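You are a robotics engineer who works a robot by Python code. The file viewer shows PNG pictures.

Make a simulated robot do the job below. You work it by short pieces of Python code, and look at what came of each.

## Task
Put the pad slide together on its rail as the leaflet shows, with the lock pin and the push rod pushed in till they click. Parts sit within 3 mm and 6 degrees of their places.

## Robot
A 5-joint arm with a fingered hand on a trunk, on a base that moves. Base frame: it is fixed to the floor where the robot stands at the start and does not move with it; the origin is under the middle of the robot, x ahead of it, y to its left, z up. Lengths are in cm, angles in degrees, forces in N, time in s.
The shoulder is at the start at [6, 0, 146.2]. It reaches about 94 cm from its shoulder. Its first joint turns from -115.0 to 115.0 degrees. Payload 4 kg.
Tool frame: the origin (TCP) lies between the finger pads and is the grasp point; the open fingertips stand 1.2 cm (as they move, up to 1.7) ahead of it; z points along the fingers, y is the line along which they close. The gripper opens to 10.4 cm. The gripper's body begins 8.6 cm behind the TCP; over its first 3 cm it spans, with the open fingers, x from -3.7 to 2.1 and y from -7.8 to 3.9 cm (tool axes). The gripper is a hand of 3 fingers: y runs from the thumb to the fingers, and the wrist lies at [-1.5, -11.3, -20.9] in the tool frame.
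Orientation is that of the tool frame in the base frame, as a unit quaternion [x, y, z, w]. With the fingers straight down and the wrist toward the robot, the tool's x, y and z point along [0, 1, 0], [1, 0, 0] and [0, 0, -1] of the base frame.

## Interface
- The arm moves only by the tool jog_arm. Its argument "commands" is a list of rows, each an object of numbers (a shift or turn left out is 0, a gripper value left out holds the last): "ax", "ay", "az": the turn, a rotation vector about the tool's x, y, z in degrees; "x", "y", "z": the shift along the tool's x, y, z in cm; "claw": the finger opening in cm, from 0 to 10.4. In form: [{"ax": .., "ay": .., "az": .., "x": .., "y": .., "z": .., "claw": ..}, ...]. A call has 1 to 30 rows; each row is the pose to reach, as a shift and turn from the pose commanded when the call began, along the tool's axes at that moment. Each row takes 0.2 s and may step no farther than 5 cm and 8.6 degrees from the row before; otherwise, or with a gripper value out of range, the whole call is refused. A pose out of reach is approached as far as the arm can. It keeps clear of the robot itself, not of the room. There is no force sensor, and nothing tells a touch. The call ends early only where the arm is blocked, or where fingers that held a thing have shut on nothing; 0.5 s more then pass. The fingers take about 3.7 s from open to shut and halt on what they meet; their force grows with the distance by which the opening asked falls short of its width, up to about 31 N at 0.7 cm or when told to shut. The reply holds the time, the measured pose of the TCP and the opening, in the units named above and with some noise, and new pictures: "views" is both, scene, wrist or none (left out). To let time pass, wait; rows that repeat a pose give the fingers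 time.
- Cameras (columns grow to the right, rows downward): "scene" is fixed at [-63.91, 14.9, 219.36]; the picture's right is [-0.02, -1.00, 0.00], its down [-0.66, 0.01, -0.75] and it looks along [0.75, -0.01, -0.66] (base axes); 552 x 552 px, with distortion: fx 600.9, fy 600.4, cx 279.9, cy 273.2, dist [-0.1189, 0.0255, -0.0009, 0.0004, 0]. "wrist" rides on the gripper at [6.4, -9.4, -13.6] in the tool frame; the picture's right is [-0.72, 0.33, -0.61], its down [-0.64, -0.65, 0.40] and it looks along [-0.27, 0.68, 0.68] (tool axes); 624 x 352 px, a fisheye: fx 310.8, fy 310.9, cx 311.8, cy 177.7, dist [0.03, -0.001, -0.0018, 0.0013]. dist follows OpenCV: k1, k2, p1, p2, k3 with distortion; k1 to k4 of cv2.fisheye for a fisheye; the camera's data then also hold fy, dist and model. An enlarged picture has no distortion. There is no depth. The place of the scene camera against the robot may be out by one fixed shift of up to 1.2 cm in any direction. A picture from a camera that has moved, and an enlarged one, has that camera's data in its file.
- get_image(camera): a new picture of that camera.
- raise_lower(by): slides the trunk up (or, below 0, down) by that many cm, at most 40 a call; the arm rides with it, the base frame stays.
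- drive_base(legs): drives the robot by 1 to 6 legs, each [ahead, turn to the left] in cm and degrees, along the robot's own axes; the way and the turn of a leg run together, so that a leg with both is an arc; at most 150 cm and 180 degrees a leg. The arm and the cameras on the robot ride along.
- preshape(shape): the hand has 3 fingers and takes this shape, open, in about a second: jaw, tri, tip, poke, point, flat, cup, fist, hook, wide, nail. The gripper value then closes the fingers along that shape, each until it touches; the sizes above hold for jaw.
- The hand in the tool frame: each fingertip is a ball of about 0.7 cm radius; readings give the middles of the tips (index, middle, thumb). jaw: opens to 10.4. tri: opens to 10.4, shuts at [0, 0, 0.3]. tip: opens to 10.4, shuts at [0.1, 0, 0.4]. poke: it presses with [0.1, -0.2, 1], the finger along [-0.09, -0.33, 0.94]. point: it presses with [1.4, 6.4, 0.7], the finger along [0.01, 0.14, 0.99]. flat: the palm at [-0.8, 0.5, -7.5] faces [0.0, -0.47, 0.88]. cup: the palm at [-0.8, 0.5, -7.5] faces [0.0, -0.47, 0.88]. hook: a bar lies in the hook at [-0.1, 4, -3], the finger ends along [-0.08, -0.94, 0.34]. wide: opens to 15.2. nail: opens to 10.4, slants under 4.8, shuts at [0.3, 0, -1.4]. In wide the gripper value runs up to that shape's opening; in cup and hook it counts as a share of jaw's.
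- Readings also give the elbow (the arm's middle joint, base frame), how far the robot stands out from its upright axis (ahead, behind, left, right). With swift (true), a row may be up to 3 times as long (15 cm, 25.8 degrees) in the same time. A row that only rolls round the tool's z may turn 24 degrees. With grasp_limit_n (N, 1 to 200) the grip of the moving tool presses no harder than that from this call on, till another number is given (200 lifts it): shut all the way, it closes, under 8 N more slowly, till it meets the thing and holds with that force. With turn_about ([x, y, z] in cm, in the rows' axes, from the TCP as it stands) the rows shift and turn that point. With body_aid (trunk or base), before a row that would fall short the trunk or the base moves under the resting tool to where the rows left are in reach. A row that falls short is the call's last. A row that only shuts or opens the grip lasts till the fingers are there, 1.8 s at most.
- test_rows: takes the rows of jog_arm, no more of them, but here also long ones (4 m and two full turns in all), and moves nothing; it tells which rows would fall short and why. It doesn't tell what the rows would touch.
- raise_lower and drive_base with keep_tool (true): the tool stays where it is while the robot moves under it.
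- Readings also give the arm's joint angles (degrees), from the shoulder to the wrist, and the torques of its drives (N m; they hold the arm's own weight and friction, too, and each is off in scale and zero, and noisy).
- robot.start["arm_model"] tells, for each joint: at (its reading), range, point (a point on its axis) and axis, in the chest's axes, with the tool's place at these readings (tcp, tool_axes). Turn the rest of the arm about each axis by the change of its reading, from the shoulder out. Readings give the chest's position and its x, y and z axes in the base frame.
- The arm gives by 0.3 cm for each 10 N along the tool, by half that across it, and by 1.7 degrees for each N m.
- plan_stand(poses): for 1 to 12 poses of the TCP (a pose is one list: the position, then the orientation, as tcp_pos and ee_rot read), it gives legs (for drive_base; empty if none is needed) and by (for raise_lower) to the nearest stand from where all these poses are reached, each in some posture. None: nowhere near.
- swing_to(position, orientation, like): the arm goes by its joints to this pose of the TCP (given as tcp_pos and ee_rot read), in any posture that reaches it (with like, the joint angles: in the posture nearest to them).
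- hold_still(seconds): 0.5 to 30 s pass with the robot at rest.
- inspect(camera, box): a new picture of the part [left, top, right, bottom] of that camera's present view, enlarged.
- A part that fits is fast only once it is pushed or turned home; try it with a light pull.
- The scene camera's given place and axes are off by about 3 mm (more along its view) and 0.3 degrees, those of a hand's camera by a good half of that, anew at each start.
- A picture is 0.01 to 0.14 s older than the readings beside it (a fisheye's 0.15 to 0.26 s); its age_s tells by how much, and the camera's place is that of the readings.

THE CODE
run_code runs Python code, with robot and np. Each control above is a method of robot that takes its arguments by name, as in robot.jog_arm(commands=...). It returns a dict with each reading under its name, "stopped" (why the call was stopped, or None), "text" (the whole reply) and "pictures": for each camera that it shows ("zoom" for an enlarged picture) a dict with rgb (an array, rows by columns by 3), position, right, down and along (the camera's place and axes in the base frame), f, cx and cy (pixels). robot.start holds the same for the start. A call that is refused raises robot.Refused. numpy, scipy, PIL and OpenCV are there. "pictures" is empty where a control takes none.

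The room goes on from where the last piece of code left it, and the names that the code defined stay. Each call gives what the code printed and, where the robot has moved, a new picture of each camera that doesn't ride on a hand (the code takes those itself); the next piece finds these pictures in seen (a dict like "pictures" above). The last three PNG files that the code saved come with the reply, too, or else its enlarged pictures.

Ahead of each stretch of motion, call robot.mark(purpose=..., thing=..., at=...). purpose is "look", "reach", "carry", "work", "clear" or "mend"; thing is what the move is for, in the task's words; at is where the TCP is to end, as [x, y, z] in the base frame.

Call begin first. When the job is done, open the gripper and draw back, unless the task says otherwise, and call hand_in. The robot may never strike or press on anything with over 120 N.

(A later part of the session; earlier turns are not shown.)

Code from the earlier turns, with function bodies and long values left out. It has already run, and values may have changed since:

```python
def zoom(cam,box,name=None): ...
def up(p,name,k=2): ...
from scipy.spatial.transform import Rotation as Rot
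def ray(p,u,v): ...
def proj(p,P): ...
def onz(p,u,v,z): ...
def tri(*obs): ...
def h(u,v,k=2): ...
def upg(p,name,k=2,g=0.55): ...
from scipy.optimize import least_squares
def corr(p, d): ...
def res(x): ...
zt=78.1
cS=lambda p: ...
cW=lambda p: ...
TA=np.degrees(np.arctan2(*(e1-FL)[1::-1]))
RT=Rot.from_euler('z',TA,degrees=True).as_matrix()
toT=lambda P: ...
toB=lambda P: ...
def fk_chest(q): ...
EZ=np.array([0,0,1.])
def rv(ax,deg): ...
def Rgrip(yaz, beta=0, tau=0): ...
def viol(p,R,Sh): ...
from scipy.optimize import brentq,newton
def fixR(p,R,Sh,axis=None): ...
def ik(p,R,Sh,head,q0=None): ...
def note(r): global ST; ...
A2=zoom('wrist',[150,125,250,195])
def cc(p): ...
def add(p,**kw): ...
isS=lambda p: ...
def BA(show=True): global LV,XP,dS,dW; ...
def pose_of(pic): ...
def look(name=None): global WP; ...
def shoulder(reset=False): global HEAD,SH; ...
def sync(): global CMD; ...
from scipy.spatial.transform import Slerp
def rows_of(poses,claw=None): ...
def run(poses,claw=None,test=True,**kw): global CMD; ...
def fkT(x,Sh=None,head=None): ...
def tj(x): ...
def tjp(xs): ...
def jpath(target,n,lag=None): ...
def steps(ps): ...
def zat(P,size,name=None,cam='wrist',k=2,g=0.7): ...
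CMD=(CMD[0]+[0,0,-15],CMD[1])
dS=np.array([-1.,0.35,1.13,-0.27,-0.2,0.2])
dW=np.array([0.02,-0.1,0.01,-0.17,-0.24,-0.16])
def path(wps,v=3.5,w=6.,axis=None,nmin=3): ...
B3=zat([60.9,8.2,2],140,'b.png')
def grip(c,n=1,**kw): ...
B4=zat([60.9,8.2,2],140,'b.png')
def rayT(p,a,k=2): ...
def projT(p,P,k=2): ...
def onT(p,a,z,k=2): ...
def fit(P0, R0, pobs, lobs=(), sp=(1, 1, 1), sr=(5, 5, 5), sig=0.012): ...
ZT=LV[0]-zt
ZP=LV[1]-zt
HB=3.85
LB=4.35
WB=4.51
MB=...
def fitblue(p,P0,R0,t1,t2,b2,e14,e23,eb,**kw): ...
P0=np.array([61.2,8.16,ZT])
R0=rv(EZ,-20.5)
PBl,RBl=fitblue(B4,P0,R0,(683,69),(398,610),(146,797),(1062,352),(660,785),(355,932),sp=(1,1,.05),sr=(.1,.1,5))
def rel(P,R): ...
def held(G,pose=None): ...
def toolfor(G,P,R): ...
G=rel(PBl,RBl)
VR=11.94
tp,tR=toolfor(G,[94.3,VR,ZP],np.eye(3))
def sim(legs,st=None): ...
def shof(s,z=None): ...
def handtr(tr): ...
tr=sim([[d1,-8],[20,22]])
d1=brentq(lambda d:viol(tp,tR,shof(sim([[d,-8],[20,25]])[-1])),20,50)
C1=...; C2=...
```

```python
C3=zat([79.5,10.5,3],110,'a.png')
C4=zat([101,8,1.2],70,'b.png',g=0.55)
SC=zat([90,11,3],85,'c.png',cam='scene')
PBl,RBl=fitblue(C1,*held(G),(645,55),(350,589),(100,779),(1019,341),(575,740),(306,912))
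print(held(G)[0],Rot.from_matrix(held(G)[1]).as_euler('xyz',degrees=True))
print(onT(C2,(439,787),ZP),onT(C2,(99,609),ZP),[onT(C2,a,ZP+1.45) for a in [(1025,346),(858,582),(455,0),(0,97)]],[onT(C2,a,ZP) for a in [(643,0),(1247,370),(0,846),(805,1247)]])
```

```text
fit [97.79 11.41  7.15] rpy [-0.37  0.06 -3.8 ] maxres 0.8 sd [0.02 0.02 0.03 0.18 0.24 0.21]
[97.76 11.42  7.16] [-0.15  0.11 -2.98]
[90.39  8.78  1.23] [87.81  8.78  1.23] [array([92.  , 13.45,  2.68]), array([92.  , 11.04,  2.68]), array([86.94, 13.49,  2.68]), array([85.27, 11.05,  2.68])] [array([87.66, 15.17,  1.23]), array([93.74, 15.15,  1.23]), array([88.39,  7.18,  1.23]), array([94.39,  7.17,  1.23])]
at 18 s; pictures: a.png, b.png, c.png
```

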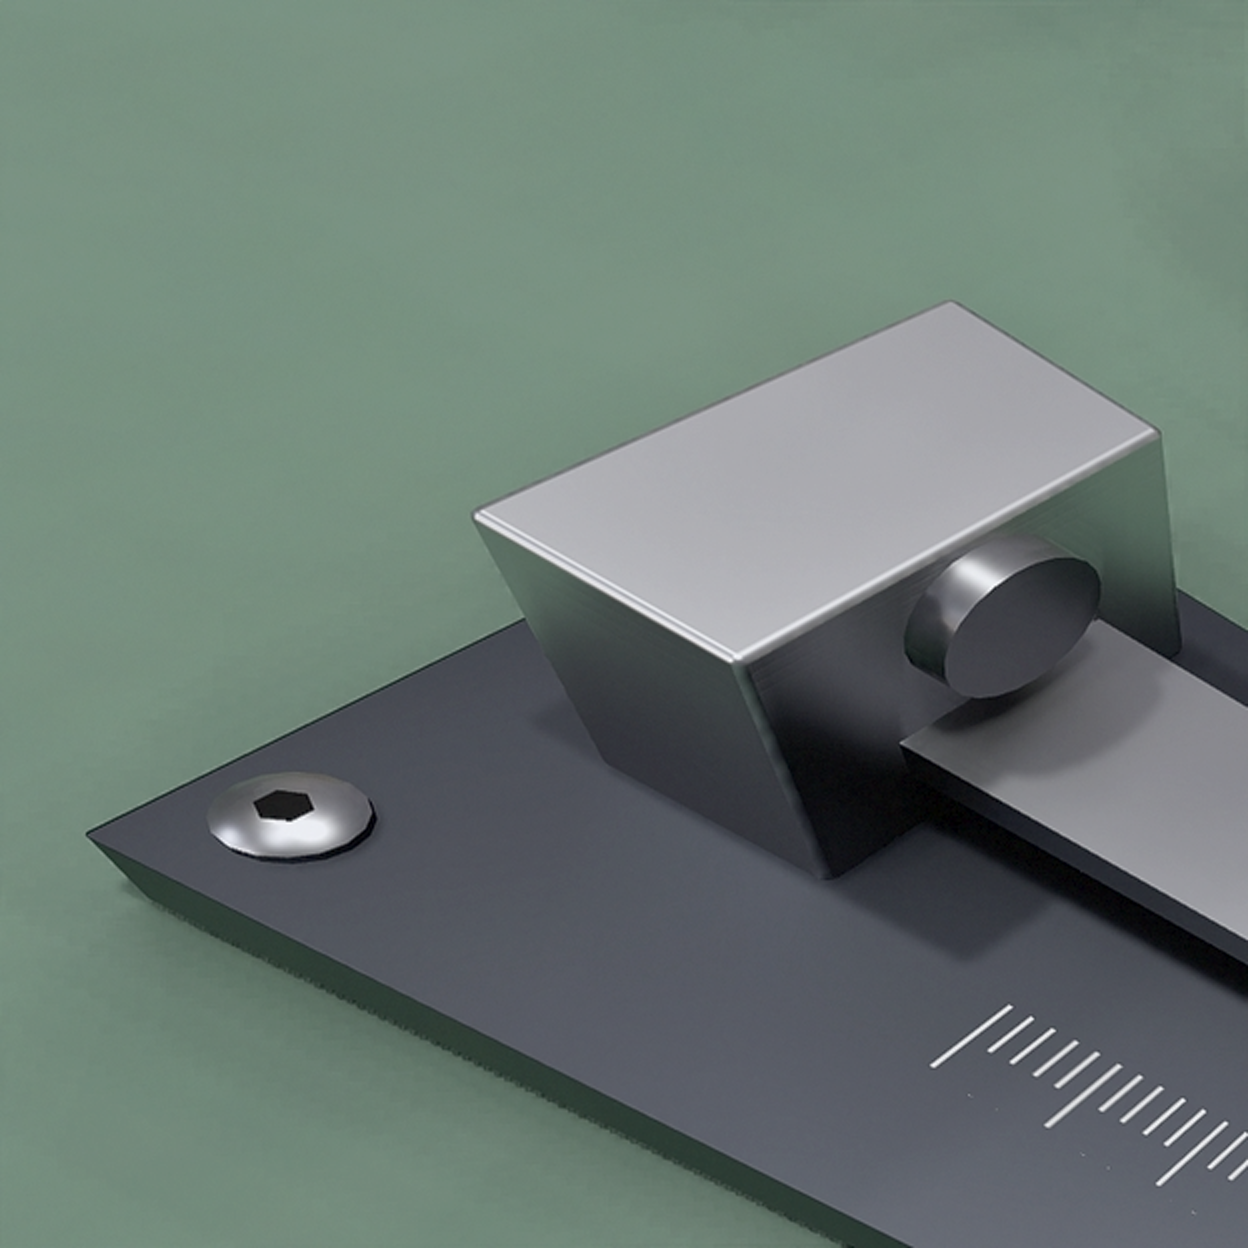

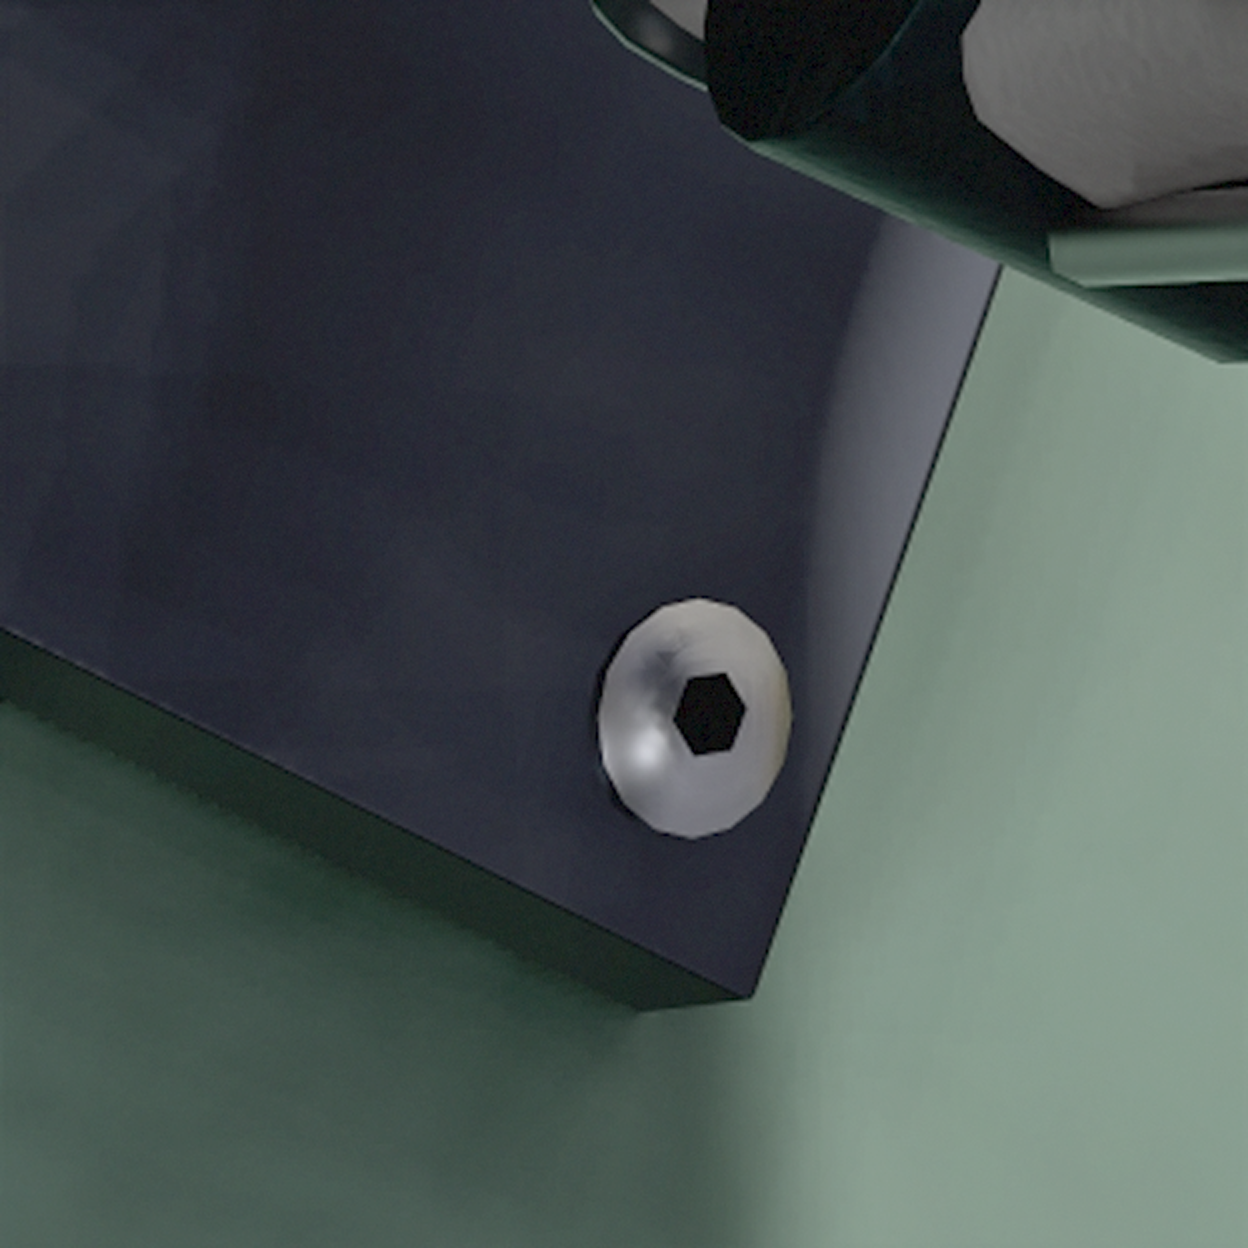

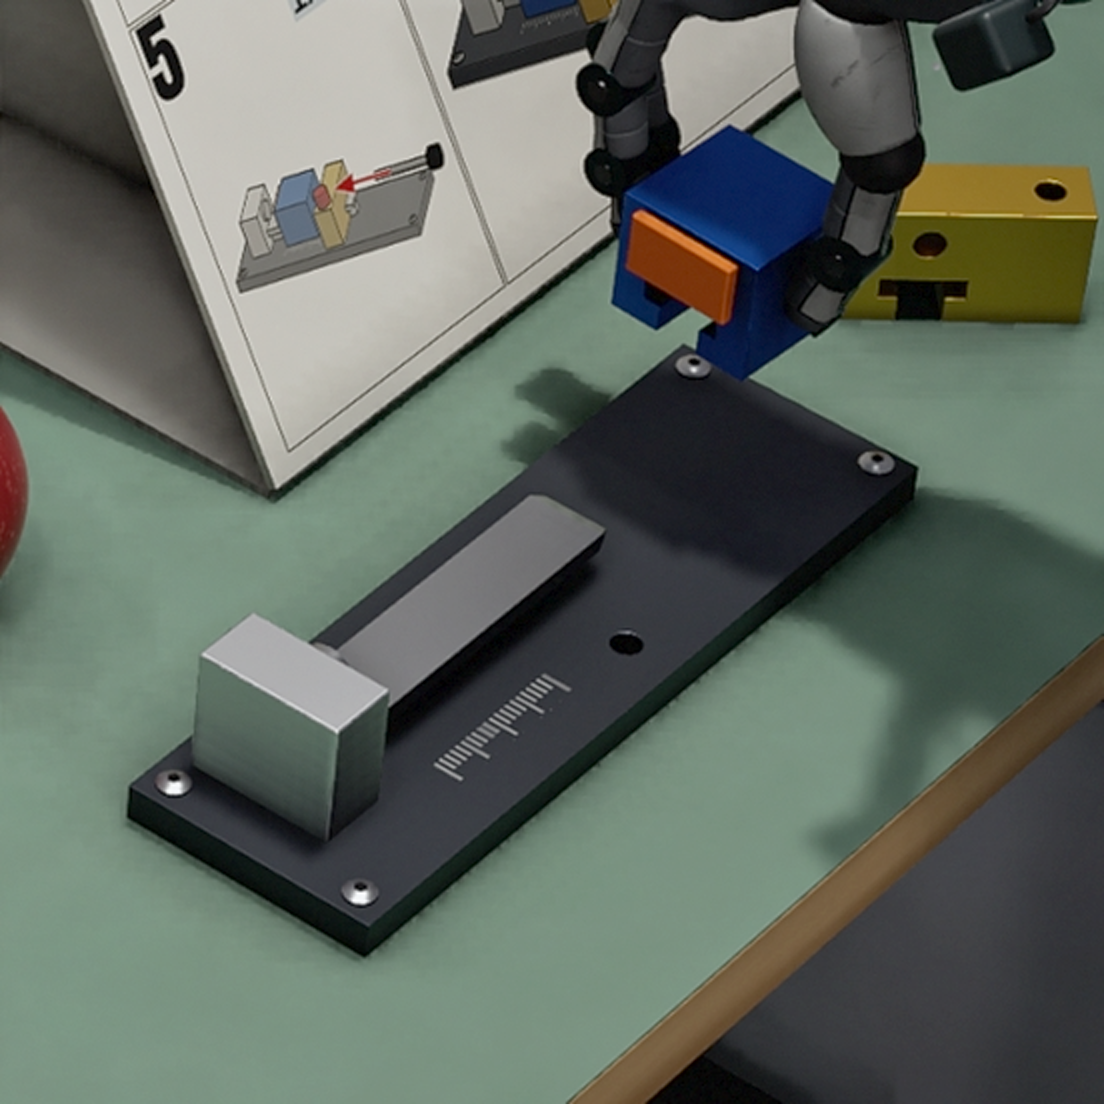

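```python
Graw=[(C1,(645,55),(350,589),(100,779),(1019,341),(575,740),(306,912))]
add(C2,hole=(439,787),sc20o=(99,609),railB=(1025,346),railF=(858,582))
add(C3,pFL=(85,834),screwFL=(284,805),anvTFL=(470,515),anvTFR=(738,661),anvTBL=(951,298),anvTBR=(1163,431),sc0=(1010,1006))
add(C4,pFR=(753,1000),screwFR=(709,714))
add(SC,anvTFR=(389,691),anvTBR=(253,613),railB=(526,494),sc0=(434,764))
add(A2,railB=(139,450))
dW0=dW.copy();dS0=dS.copy()
BA()
```

```text
screwBR [100.83  14.27   1.5 ] [0.01 0.02 0.01]
screwFR [100.83   8.07   1.53] [0.01 0.06 0.01 0.01]
hole [90.1   8.75  1.31] [0.01 0.01 0.01 0.  ]
pFR [101.61   7.2    1.24] [0.02 0.03 0.01 0.  ]
pBR [101.61  15.14   1.23] [0.03 0.05 0.01]
pBL [76.63 15.11  1.27] [0.01 0.01 0.02]
pFL [76.63  7.16  1.29] [0.05 0.01 0.04 0.  ]
screwBL [77.41 14.23  1.55] [0.02 0.01 0.02]
screwFL [77.4   8.05  1.57] [0.02 0.   0.03 0.01]
anvTFL [78.34  9.88  5.25] [0.02 0.02 0.02 0.01]
anvTFR [80.55  9.91  5.26] [0.   0.01 0.   0.03]
anvTBL [78.34 14.4   5.27] [0.04 0.02 0.03 0.02]
sc0 [82.71  9.65  1.34] [0.01 0.01 0.   0.01]
sc20o [87.53  8.74  1.33] [0.02 0.01 0.01 0.01]
Ytl [106.53  13.22   4.05] [0.02 0.01 0.02]
Ytr [111.1    8.07   3.97] [0.   0.02 0.01]
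Ybr [111.08   8.     0.2 ] [0.01 0.06 0.04]
Ybl [106.62  13.19   0.22] [0.01 0.03 0.02]
Ytlb [108.34  14.72   4.02] [0.01 0.03 0.01]
Ytrb [112.94   9.6    3.92] [0.01 0.01]
Yhole [108.12  11.53   2.9 ] [0.   0.01 0.01]
Yph [111.2    9.71   4.02] [0.01 0.02 0.02]
tablecornerBL [-0.16 51.8   0.13] [0.   0.01]
H tlb [ 4.63 49.38  3.47] [0. 0.]
H tlf [ 4.73 45.49  3.47] [0.01 0.02]
H trf [ 9.6  45.48  3.53] [0. 0.]
H trb [ 9.55 49.43  3.52] [0.02 0.02]
H base fr top [ 9.83 34.73  0.84] [0.02 0.02]
H base fr bot [ 9.82 34.65  0.2 ] [0. 0.]
FL [-0.17  0.08  0.11] [0.03 0.01]
Bt1 [59.69 11.17  3.91] [0.05 0.07 0.03]
Bt2 [58.13  6.93  3.95] [0.05 0.04 0.02]
Bt3 [62.17  5.43  3.97] [0.01 0.01]
Bt4 [63.72  9.68  3.99] [0. 0.]
Bb1 [59.65 11.15  0.12] [0.02 0.02]
Bb2 [58.13  6.93  0.11] [0.01 0.04 0.01]
Bb3 [62.16  5.42  0.13] [0.01 0.01]
railB [91.7  13.4   2.86] [0.02 0.07 0.04]
anvTBR [80.57 14.43  5.25] [0.01 0.04]
[-1.11  0.33  0.92 -0.24 -0.2   0.18 -0.01 -0.27  0.02 -0.17 -0.21 -0.18 78.25 79.39 79.64 82.08] rms 0.5358170001757323 sd [0.2  0.23 0.14 0.06 0.06 0.04 0.05 0.07 0.03 0.02 0.02 0.01 0.07 0.08 0.08 0.08]
at 18 s; pictures: none, as the robot has not moved
```

```python
ZT=LV[0]-zt;ZP=LV[1]-zt;VR=12.17
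PB0,RB0=fitblue(B4,np.array([61.0,8.2,ZT]),R0,(683,69),(398,610),(146,797),(1062,352),(660,785),(355,932),sp=(1,1,1),sr=(.1,.1,5))
pp,RR=pose_of(B4);G0=(RR.T@(PB0-pp),RR.T@RB0);print(G0[0],held(G0)[0],Rot.from_matrix(held(G0)[1]).as_euler('xyz',degrees=True))
PBl,RBl=fit(*held(G0),[(C1,(645,55),MB['t1']),(C1,(350,589),MB['t2']),(C1,(100,779),MB['b2']),(SC,(622,196),MB['t1']),(SC,(757,271),MB['t2']),(SC,(729,124),MB['t4']),(SC,(743,381),MB['b2']),(SC,(612,304),MB['b1'])],
 [(C1,(1019,341),MB['t1'],MB['t4']),(C1,(575,740),MB['t2'],MB['t3']),(C1,(306,912),MB['b2'],MB['b3'])])
G=rel(PBl,RBl);print(G[0])
def placepose(G,P,R=np.eye(3),axis=(0,1,0)):
    tp,tR=toolfor(G,P,R);tR2,a=fixR(tp,tR,SH,np.array(axis,float));return tp,tR2,a
for u in (95.2,94,93,92,90,85.24):
    tp,tR,a=placepose(G,[u,VR,ZP]);print(u,tp,round(a,2),ik(tp,tR,SH,HEAD)[0])
```

```text
fit [60.88  8.2   0.18] rpy [ -0.05   0.04 -19.99] maxres 0.7 sd [0.01 0.02 0.03 0.09 0.09 0.17]
[-0.06 -0.04  2.07] [97.47 11.41  7.24] [-0.14  0.11 -2.86]
fit [97.52 11.49  7.07] rpy [-0.4   0.01 -3.45] maxres 3.9 sd [0.02 0.02 0.02 0.16 0.22 0.18]
[-0.12  0.04  2.23]
95.2 [95.32 12.11  3.52] -0.72 [-78.96  73.37 104.45 -35.68   8.86]
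94 [94.12 12.11  3.52] 0.26 [-80.21  73.5  104.16 -35.65  10.44]
93 [93.12 12.11  3.52] 1.08 [-81.24  73.62 103.88 -35.62  11.75]
92 [92.12 12.11  3.52] 1.9 [-82.26  73.75 103.58 -35.59  13.06]
90 [90.12 12.11  3.52] 3.55 [-84.3   74.05 102.88 -35.51  15.65]
85.24 [85.36 12.11  3.52] 7.5 [-89.01  74.94 100.72 -35.25  21.72]
at 18 s; pictures: none, as the robot has not moved
```

```python
tp,tR,a=placepose(G,[95.1,VR,ZP+0.05])
robot.mark(purpose='carry',thing='blue carriage of the pad slide',at=toB(tp).round(1).tolist())
run(path([(tp+[0.5,-0.1,2],tR),(tp,tR)],v=1.6,axis='y'))
D1=zat([92.5,11.5,2.5],170,'a.png',g=0.55)
SD=zat([93,11.5,3],50,'c.png',cam='scene',g=0.5)
D2=zat([80.5,10,2],130,'b.png')
```

```text
t 19.6 stop None tcpT [95.23 12.06  3.57] open 4.05 base [ 97.83 -39.67] 18.06 q [-79.1  73.4 104.7 -35.9   9.1] tq [ -0.08 -19.39  -2.28  -1.02   0.03]
rows 6 meas [95.31 12.13  3.5 ] err [ 0.09  0.02 -0.07] [-0.04  0.01 -0.14]
at 20 s; pictures: scene, a.png, c.png, b.png
```

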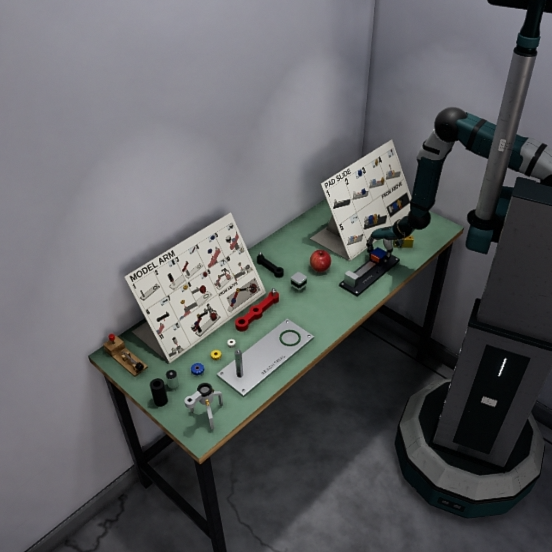

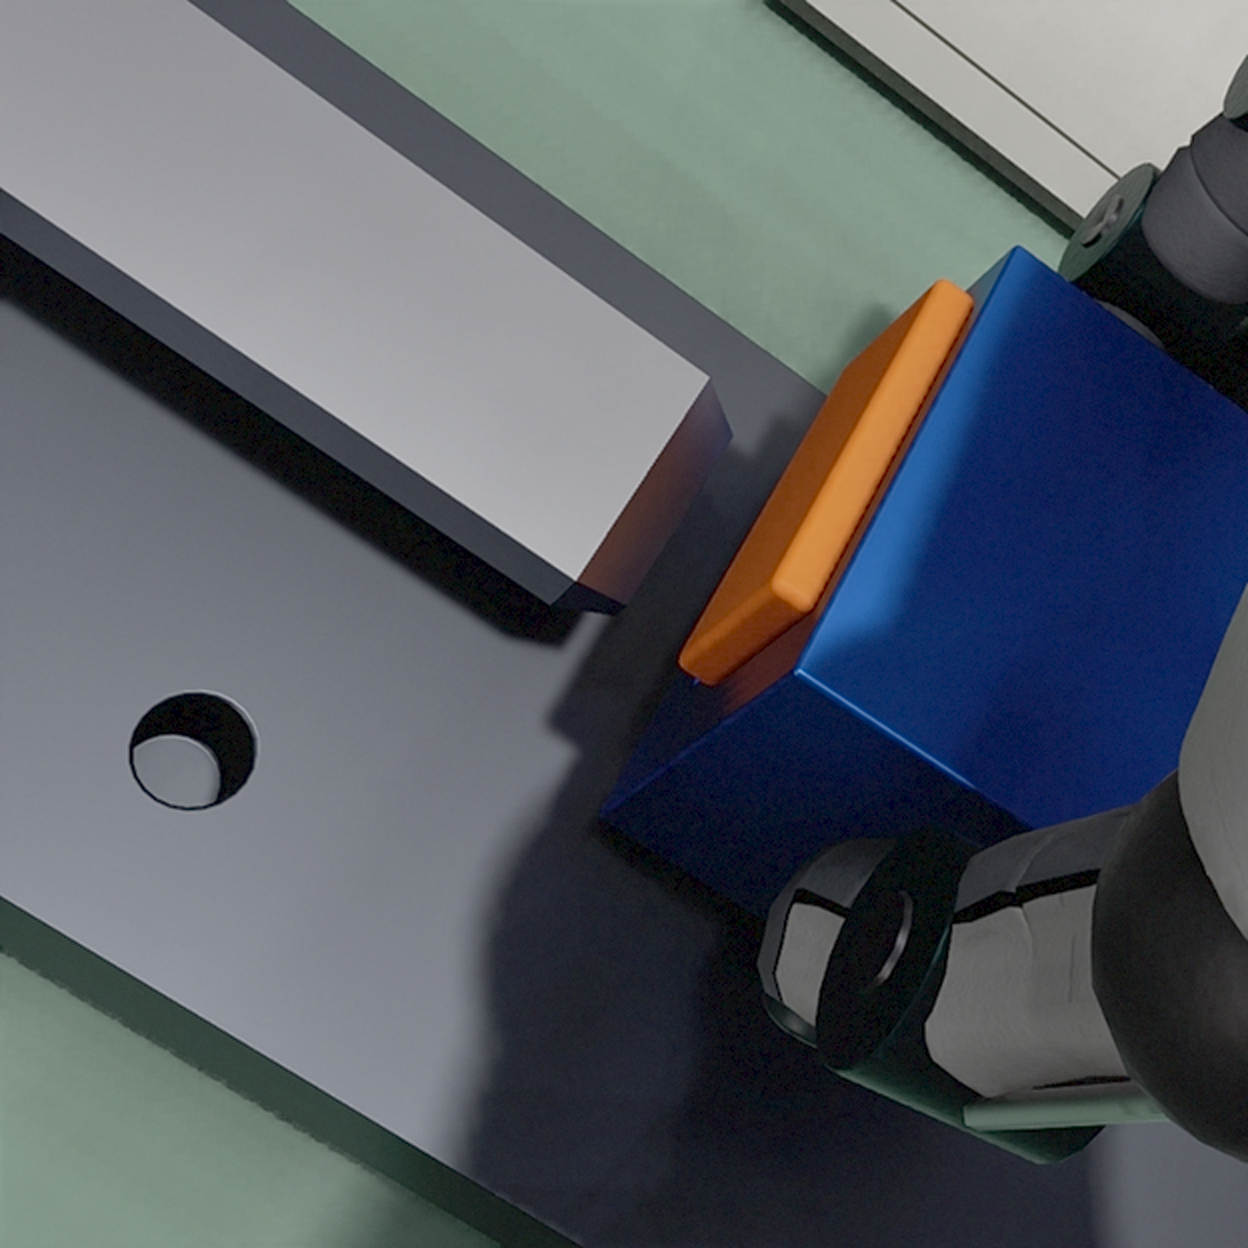

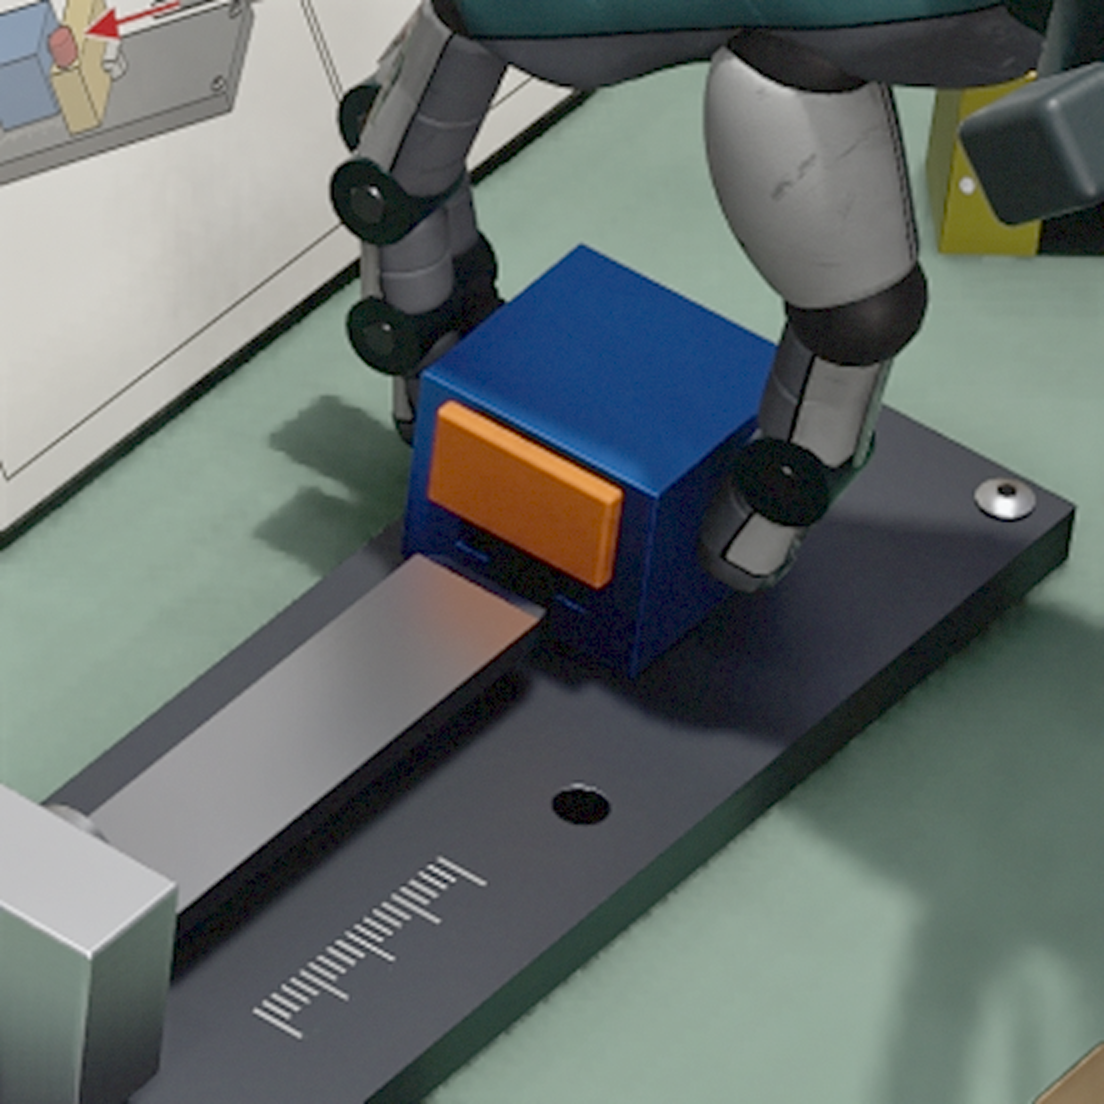

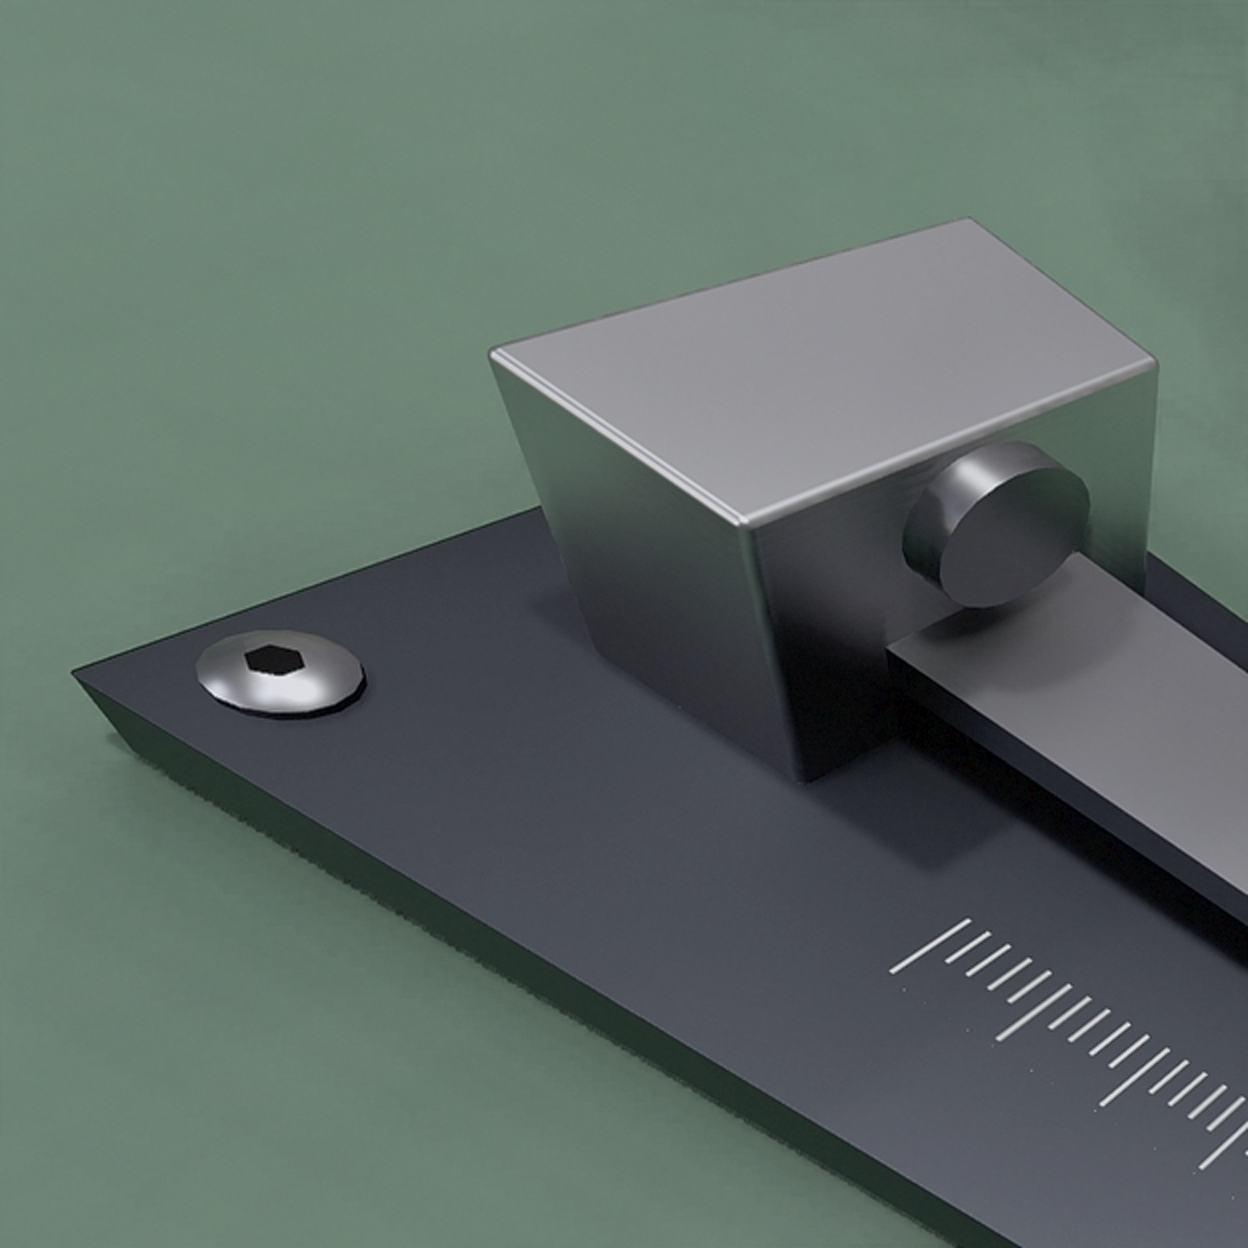

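```python
XT={n:toT(v) for n,v in XP.items()}
def triT(*o):
    X,e=tri(*[(cc(p),*h(*a)) for p,a in o]);return toT(X),e
print('hole',triT((D1,(194,750)),(SD,(581,804))),XT['hole'])
print('railB',triT((D1,(709,377)),(SD,(415,555))),triT((D1,(709,377)),(C2,(1025,346))),'railF',triT((D1,(578,582)),(C2,(858,582))))
print('anvTFR',triT((D2,(746,525)),(SD,(177,887))),'sc0',triT((D2,(968,919)),(SD,(254,1010))))
for n,a,b in [('t1',(1017,243),(421,372)),('t2',(797,671),(658,500)),('b2',(599,816),(634,680))]: print(n,triT((D1,a),(SD,b)))
print([onT(D1,a,2.8) for a in [(709,377),(578,582),(188,0),(0,187)]])
PBl,RBl=fit(*held(G),[(D1,(1017,243),MB['t1']),(D1,(797,671),MB['t2']),(D1,(599,816),MB['b2']),(SD,(421,372),MB['t1']),(SD,(658,500),MB['t2']),(SD,(581,243),MB['t4']),(SD,(634,680),MB['b2'])],
 [(D1,(1247,415),MB['t1'],MB['t4']),(D1,(968,783),MB['t2'],MB['t3'])])
print(held(G)[0])
```

```text
hole (array([90.09,  8.65,  1.32]), array([0.09, 0.09])) [90.1   8.75  1.31]
railB (array([91.7 , 13.26,  2.74]), array([0.14, 0.14])) (array([91.75, 14.01,  1.53]), array([0.09, 0.09])) railF (array([91.75, 11.35,  1.77]), array([0.1, 0.1]))
anvTFR (array([80.71,  9.91,  4.98]), array([0.1, 0.1])) sc0 (array([82.84,  9.62,  1.17]), array([0.1, 0.1]))
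t1 (array([93.02, 14.49,  5.14]), array([0.05, 0.05]))
t2 (array([93.09,  9.9 ,  5.1 ]), array([0.02, 0.02]))
b2 (array([93.08,  9.86,  1.34]), array([0.02, 0.02]))
[array([91.68, 13.06,  2.8 ]), array([91.7 , 10.72,  2.8 ]), array([86.34, 13.08,  2.8 ]), array([86.45, 10.73,  2.8 ])]
fit [95.22 12.16  1.35] rpy [ 0.26 -0.3   1.08] maxres 2.6 sd [0.02 0.02 0.02 0.19 0.23 0.19]
[95.22 12.18  1.27]
at 20 s; pictures: none, as the robot has not moved
```

```python
tpf,tRf,a=placepose(G,[85.24,VR,ZP+0.03])
robot.mark(purpose='work',thing='blue carriage onto the rail',at=toB(tpf).round(1).tolist())
tp,tR,a=placepose(G,[92.7,VR,ZP+0.03])
run(path([(tp,tR)],v=0.5,axis='y'))
D3=zat([91.5,11.5,2.5],170,'a.png',g=0.55)
SD2=zat([93,11.5,3],50,'c.png',cam='scene',g=0.5)
print(ST['fingertips'],projT(D3,[held(G)[0]+held(G)[1]@MB[n] for n in ('t1','t2','b2')]))
```

```text
t 21.1 stop None tcpT [92.86 12.06  3.51] open 4.05 base [ 97.83 -39.67] 18.06 q [-81.6  73.7 104.1 -36.1  11.9] tq [ -0.39 -18.98  -3.12  -0.94   0.06]
rows 7 meas [92.94 12.17  3.5 ] err [ 0.13  0.05 -0.05] [ 0.03 -0.13  0.04]
[[0.54, 2.47, 0.44], [-1.13, 2.46, 0.3], [0.01, -3.09, 0.41]] [[867.64 135.61]
 [641.23 550.8 ]
 [446.8  699.95]]
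at 21 s; pictures: scene, a.png, c.png
```

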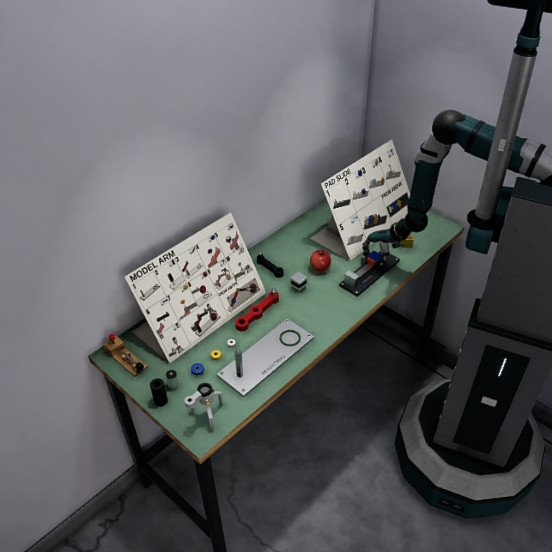

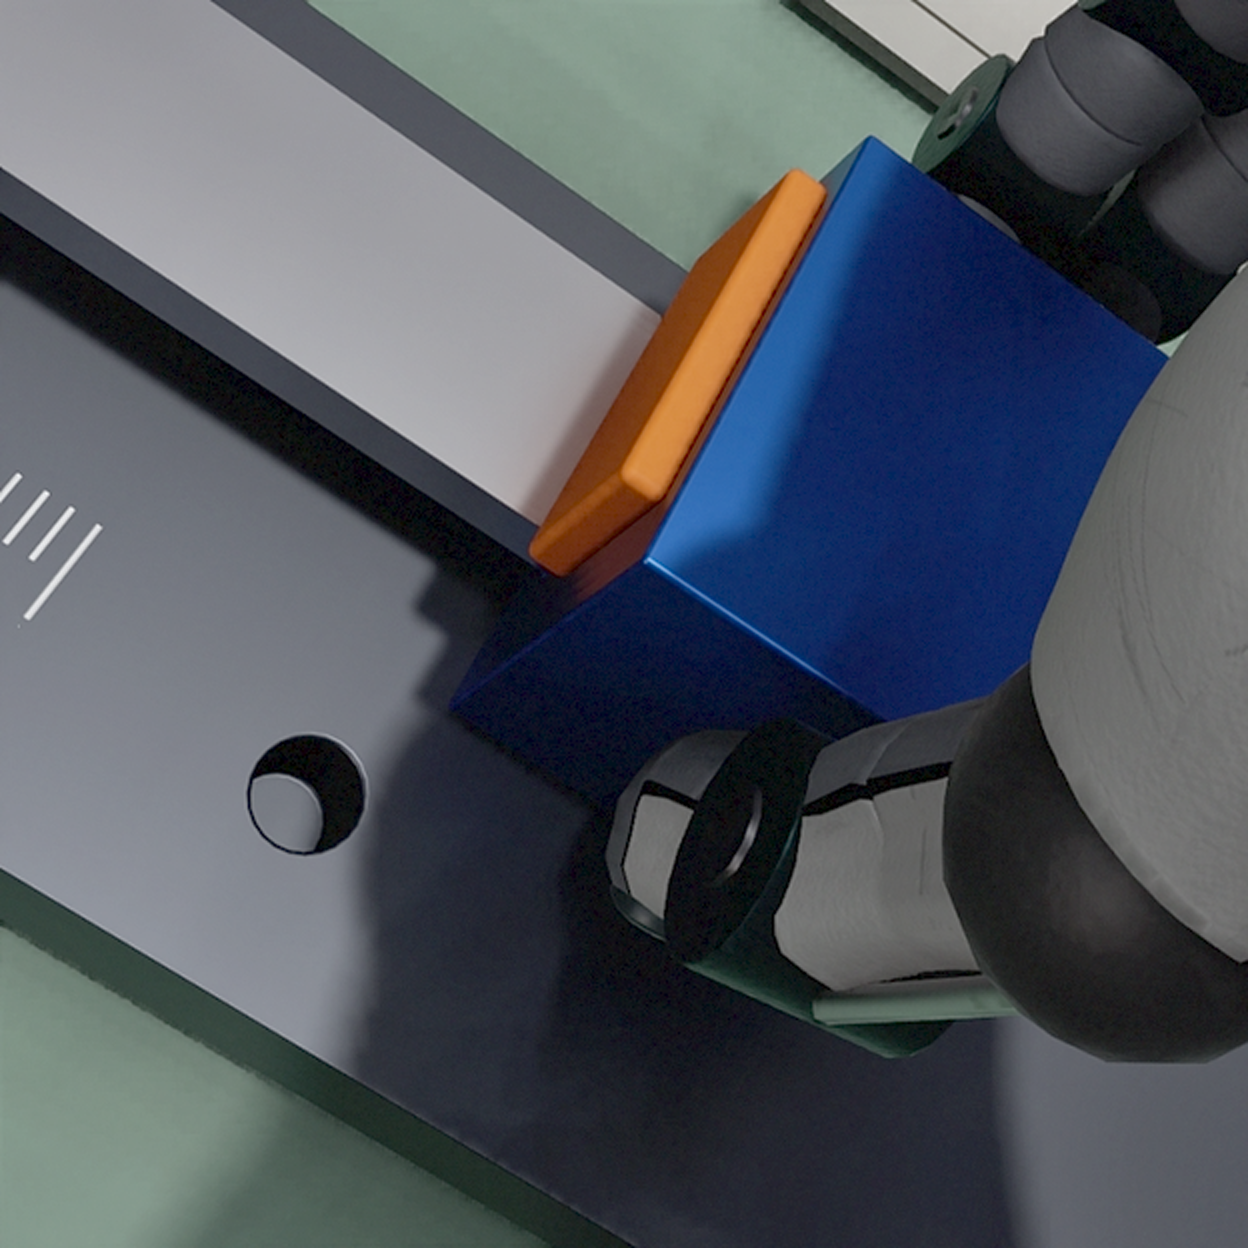

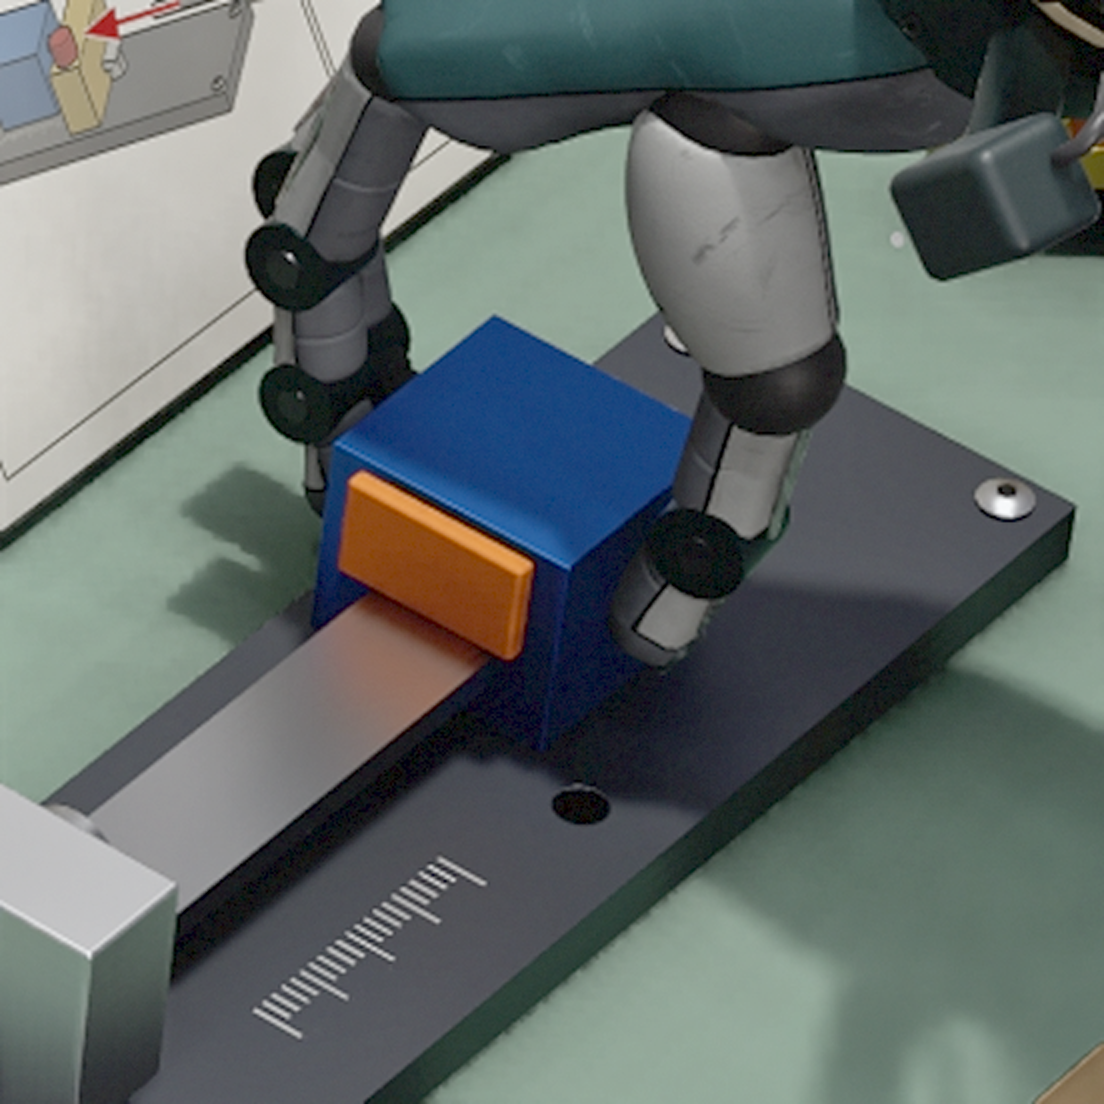

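```python
tpf,tRf,a=placepose(G,[85.12,VR-0.03,ZP+0.03])
run(path([(tpf,tRf)],v=0.9,axis='y'),claw=0,grasp_limit_n=9)
D4=zat([84,11,2.5],190,'a.png',g=0.55)
SD3=zat([86,11.5,3],55,'c.png',cam='scene',g=0.5)
print(ST['fingertips'])
```

```text
t 23.6 stop None tcpT [85.28 12.12  3.48] open 4.02 base [ 97.83 -39.68] 18.06 q [-89.2  75.1 101.  -35.9  21.9] tq [ -0.98 -17.94  -2.    -0.49   0.01]
rows 11 meas [85.32 12.07  3.57] err [ 0.09 -0.01  0.02] [ 0.05  0.1  -0.12]
[[0.54, 2.47, 0.44], [-1.13, 2.46, 0.3], [0.16, -3.11, 0.38]]
at 24 s; pictures: scene, a.png, c.png
```

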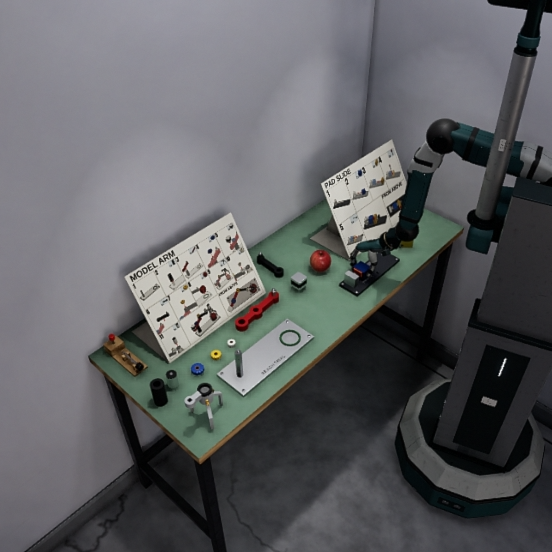

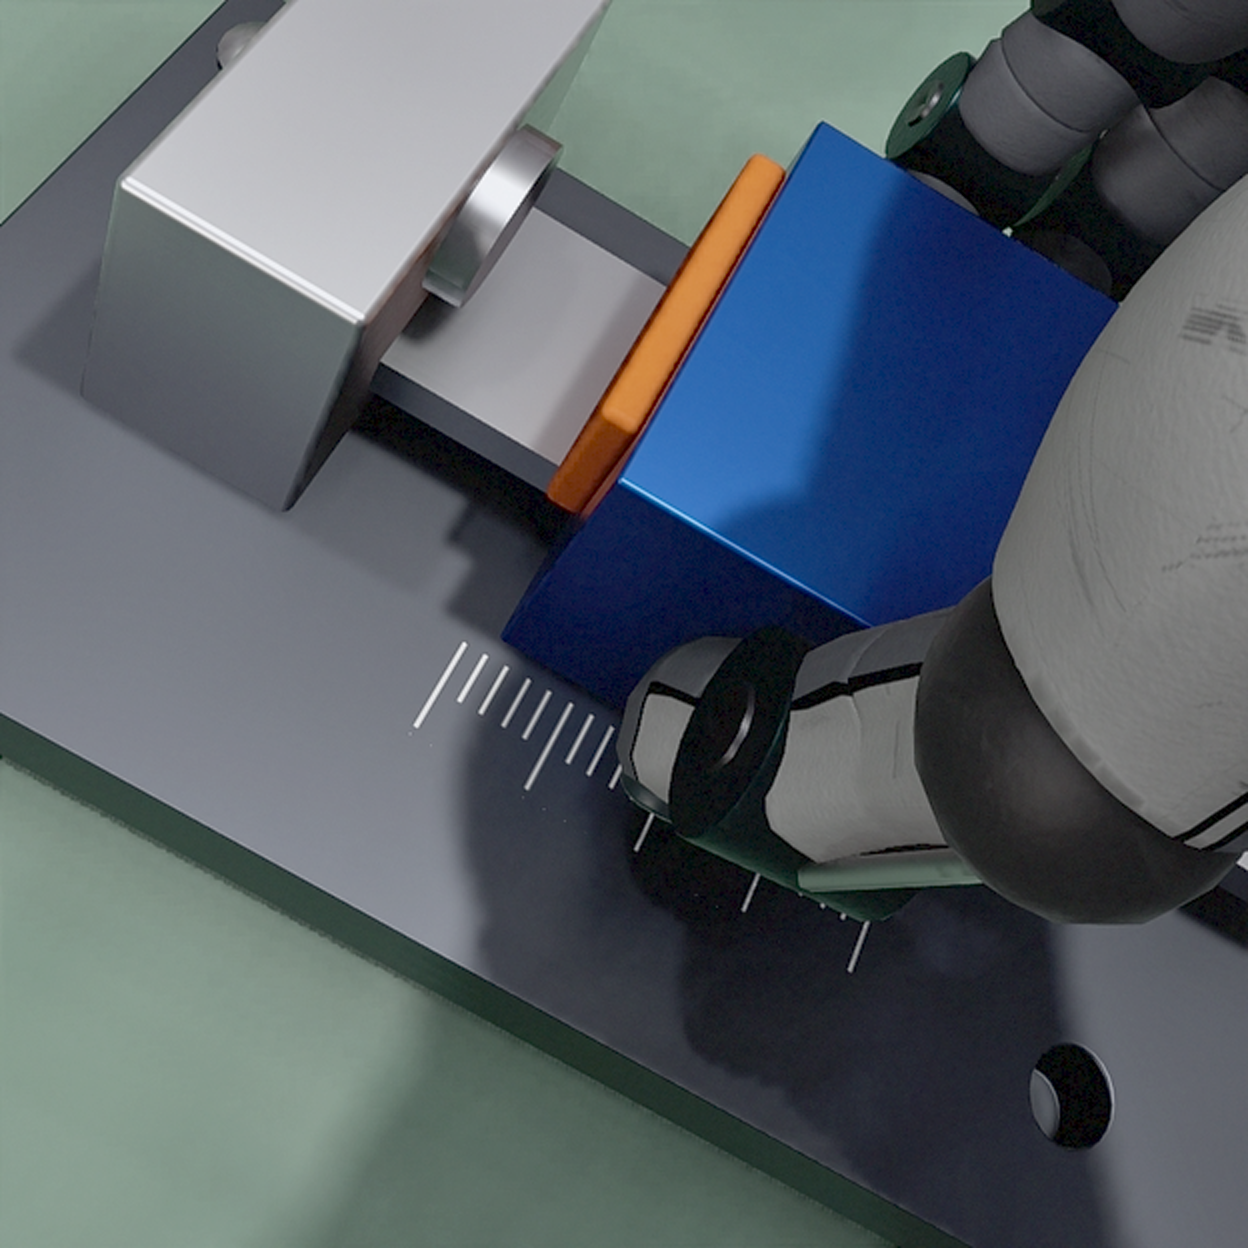

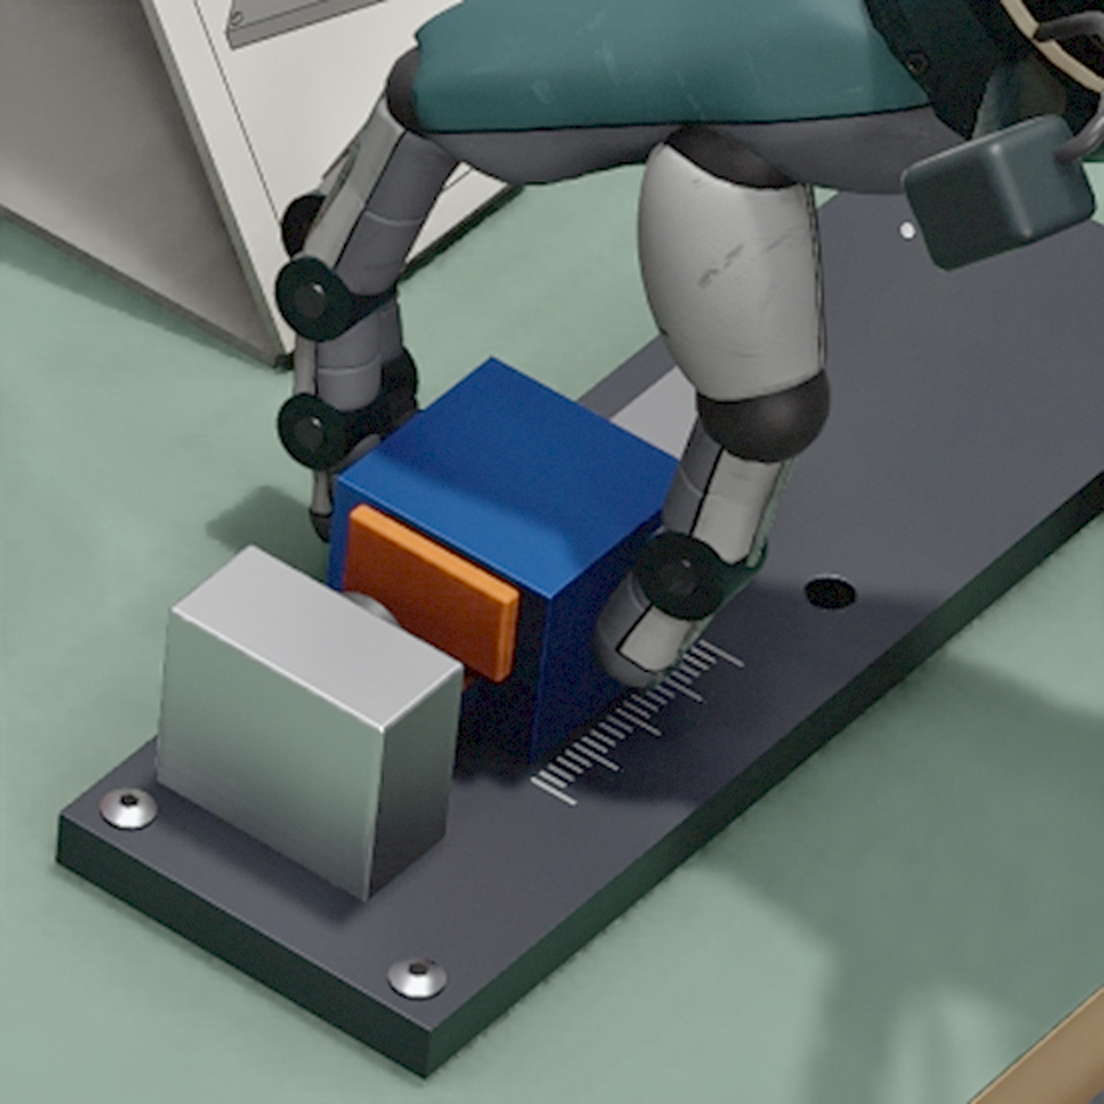

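```python
TY=2.37;HY=3.84;Y0=-4.62;Y1=2.26
MY=dict(tl=(-TY/2,Y1,HY),tr=(-TY/2,Y0,HY),tlb=(TY/2,Y1,HY),trb=(TY/2,Y0,HY),bl=(-TY/2,Y1,0),br=(-TY/2,Y0,0),brb=(TY/2,Y0,0),ph=(0,-3.42,HY),hole=(-TY/2,0,2.72))
Am=np.array([MY[n] for n in ('tl','tr','tlb','trb','bl','br','ph','hole')]);Bm=np.array([XT['Y'+n] for n in ('tl','tr','tlb','trb','bl','br','ph','hole')])
s=least_squares(lambda x:(Am@rv(EZ,x[3]).T+x[:3]-Bm).ravel(),[109,12,0,41]);print(s.x,s.fun.reshape(-1,3))
PY=s.x[:3];yawY=s.x[3];RY=rv(EZ,yawY)
py=PY+RY@np.array([0.05,-3.3,2.95])
Ry,by=fixR(py,Rgrip(yawY,30),SH,RY[:,0]);by+=30;print(py,by,ik(py,Ry,SH,HEAD))
robot.mark(purpose='clear',thing='blue carriage of the pad slide',at=toB(CMD[0]+[0,0,5]).round(1).tolist())
grip(5.8)
robot.mark(purpose='reach',thing='yellow end block of the pad slide',at=toB(py).round(1).tolist())
p0,Rc=CMD
Rmid=Slerp([0,1],Rot.from_matrix([Rc,Ry]))([0.15,0.85]).as_matrix()
run(path([(p0+[0.6,0,3.2],Rc),(p0+[4.5,-0.5,6],Rmid[0]),(py+[-3.5,0,6.8],Rmid[1]),(py+[0,0,4.2],Ry)],v=3,w=6))
E1=zat(PY+RY@[0,-1.2,2],150,'a.png')
upg(WP,'b.png',2,0.7)
```

```text
[108.96  12.28   0.17  41.24] [[ 0.05 -0.01 -0.04]
 [ 0.01 -0.04  0.04]
 [ 0.02  0.05 -0.01]
 [-0.04 -0.01  0.09]
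 [-0.04  0.01 -0.05]
 [ 0.03  0.03 -0.03]
 [ 0.02  0.   -0.  ]
 [-0.05 -0.03 -0.  ]]
[111.17   9.84   3.12] 32.30528018296167 (array([-58.54,  79.82, 110.05, -57.41,  46.42]), np.float64(0.003795083632849064))
t 24.7 stop None tcpT [85.24 11.83  3.45] open 5.71 base [ 97.83 -39.68] 18.06 q [-89.3  75.1 101.  -36.   22. ] tq [  0.36 -19.02  -2.69  -0.72   0.  ]
[85.11 12.04  3.43] [[0.59, 3.69, 0.37], [-1.13, 3.64, 0.44], [0.01, -3.64, 0.26]]
t 27.8 stop None tcpT [111.08   9.83   7.2 ] open 5.76 base [ 97.83 -39.68] 18.06 q [-58.7  73.3 116.3 -57.5  46.6] tq [  0.   -17.37  -0.79  -0.76  -0.07]
rows 13 meas [110.96   9.87   7.12] err [-0.22  0.04 -0.2 ] [ 0.21  0.06 -0.01]
at 28 s; pictures: scene, a.png, b.png
```

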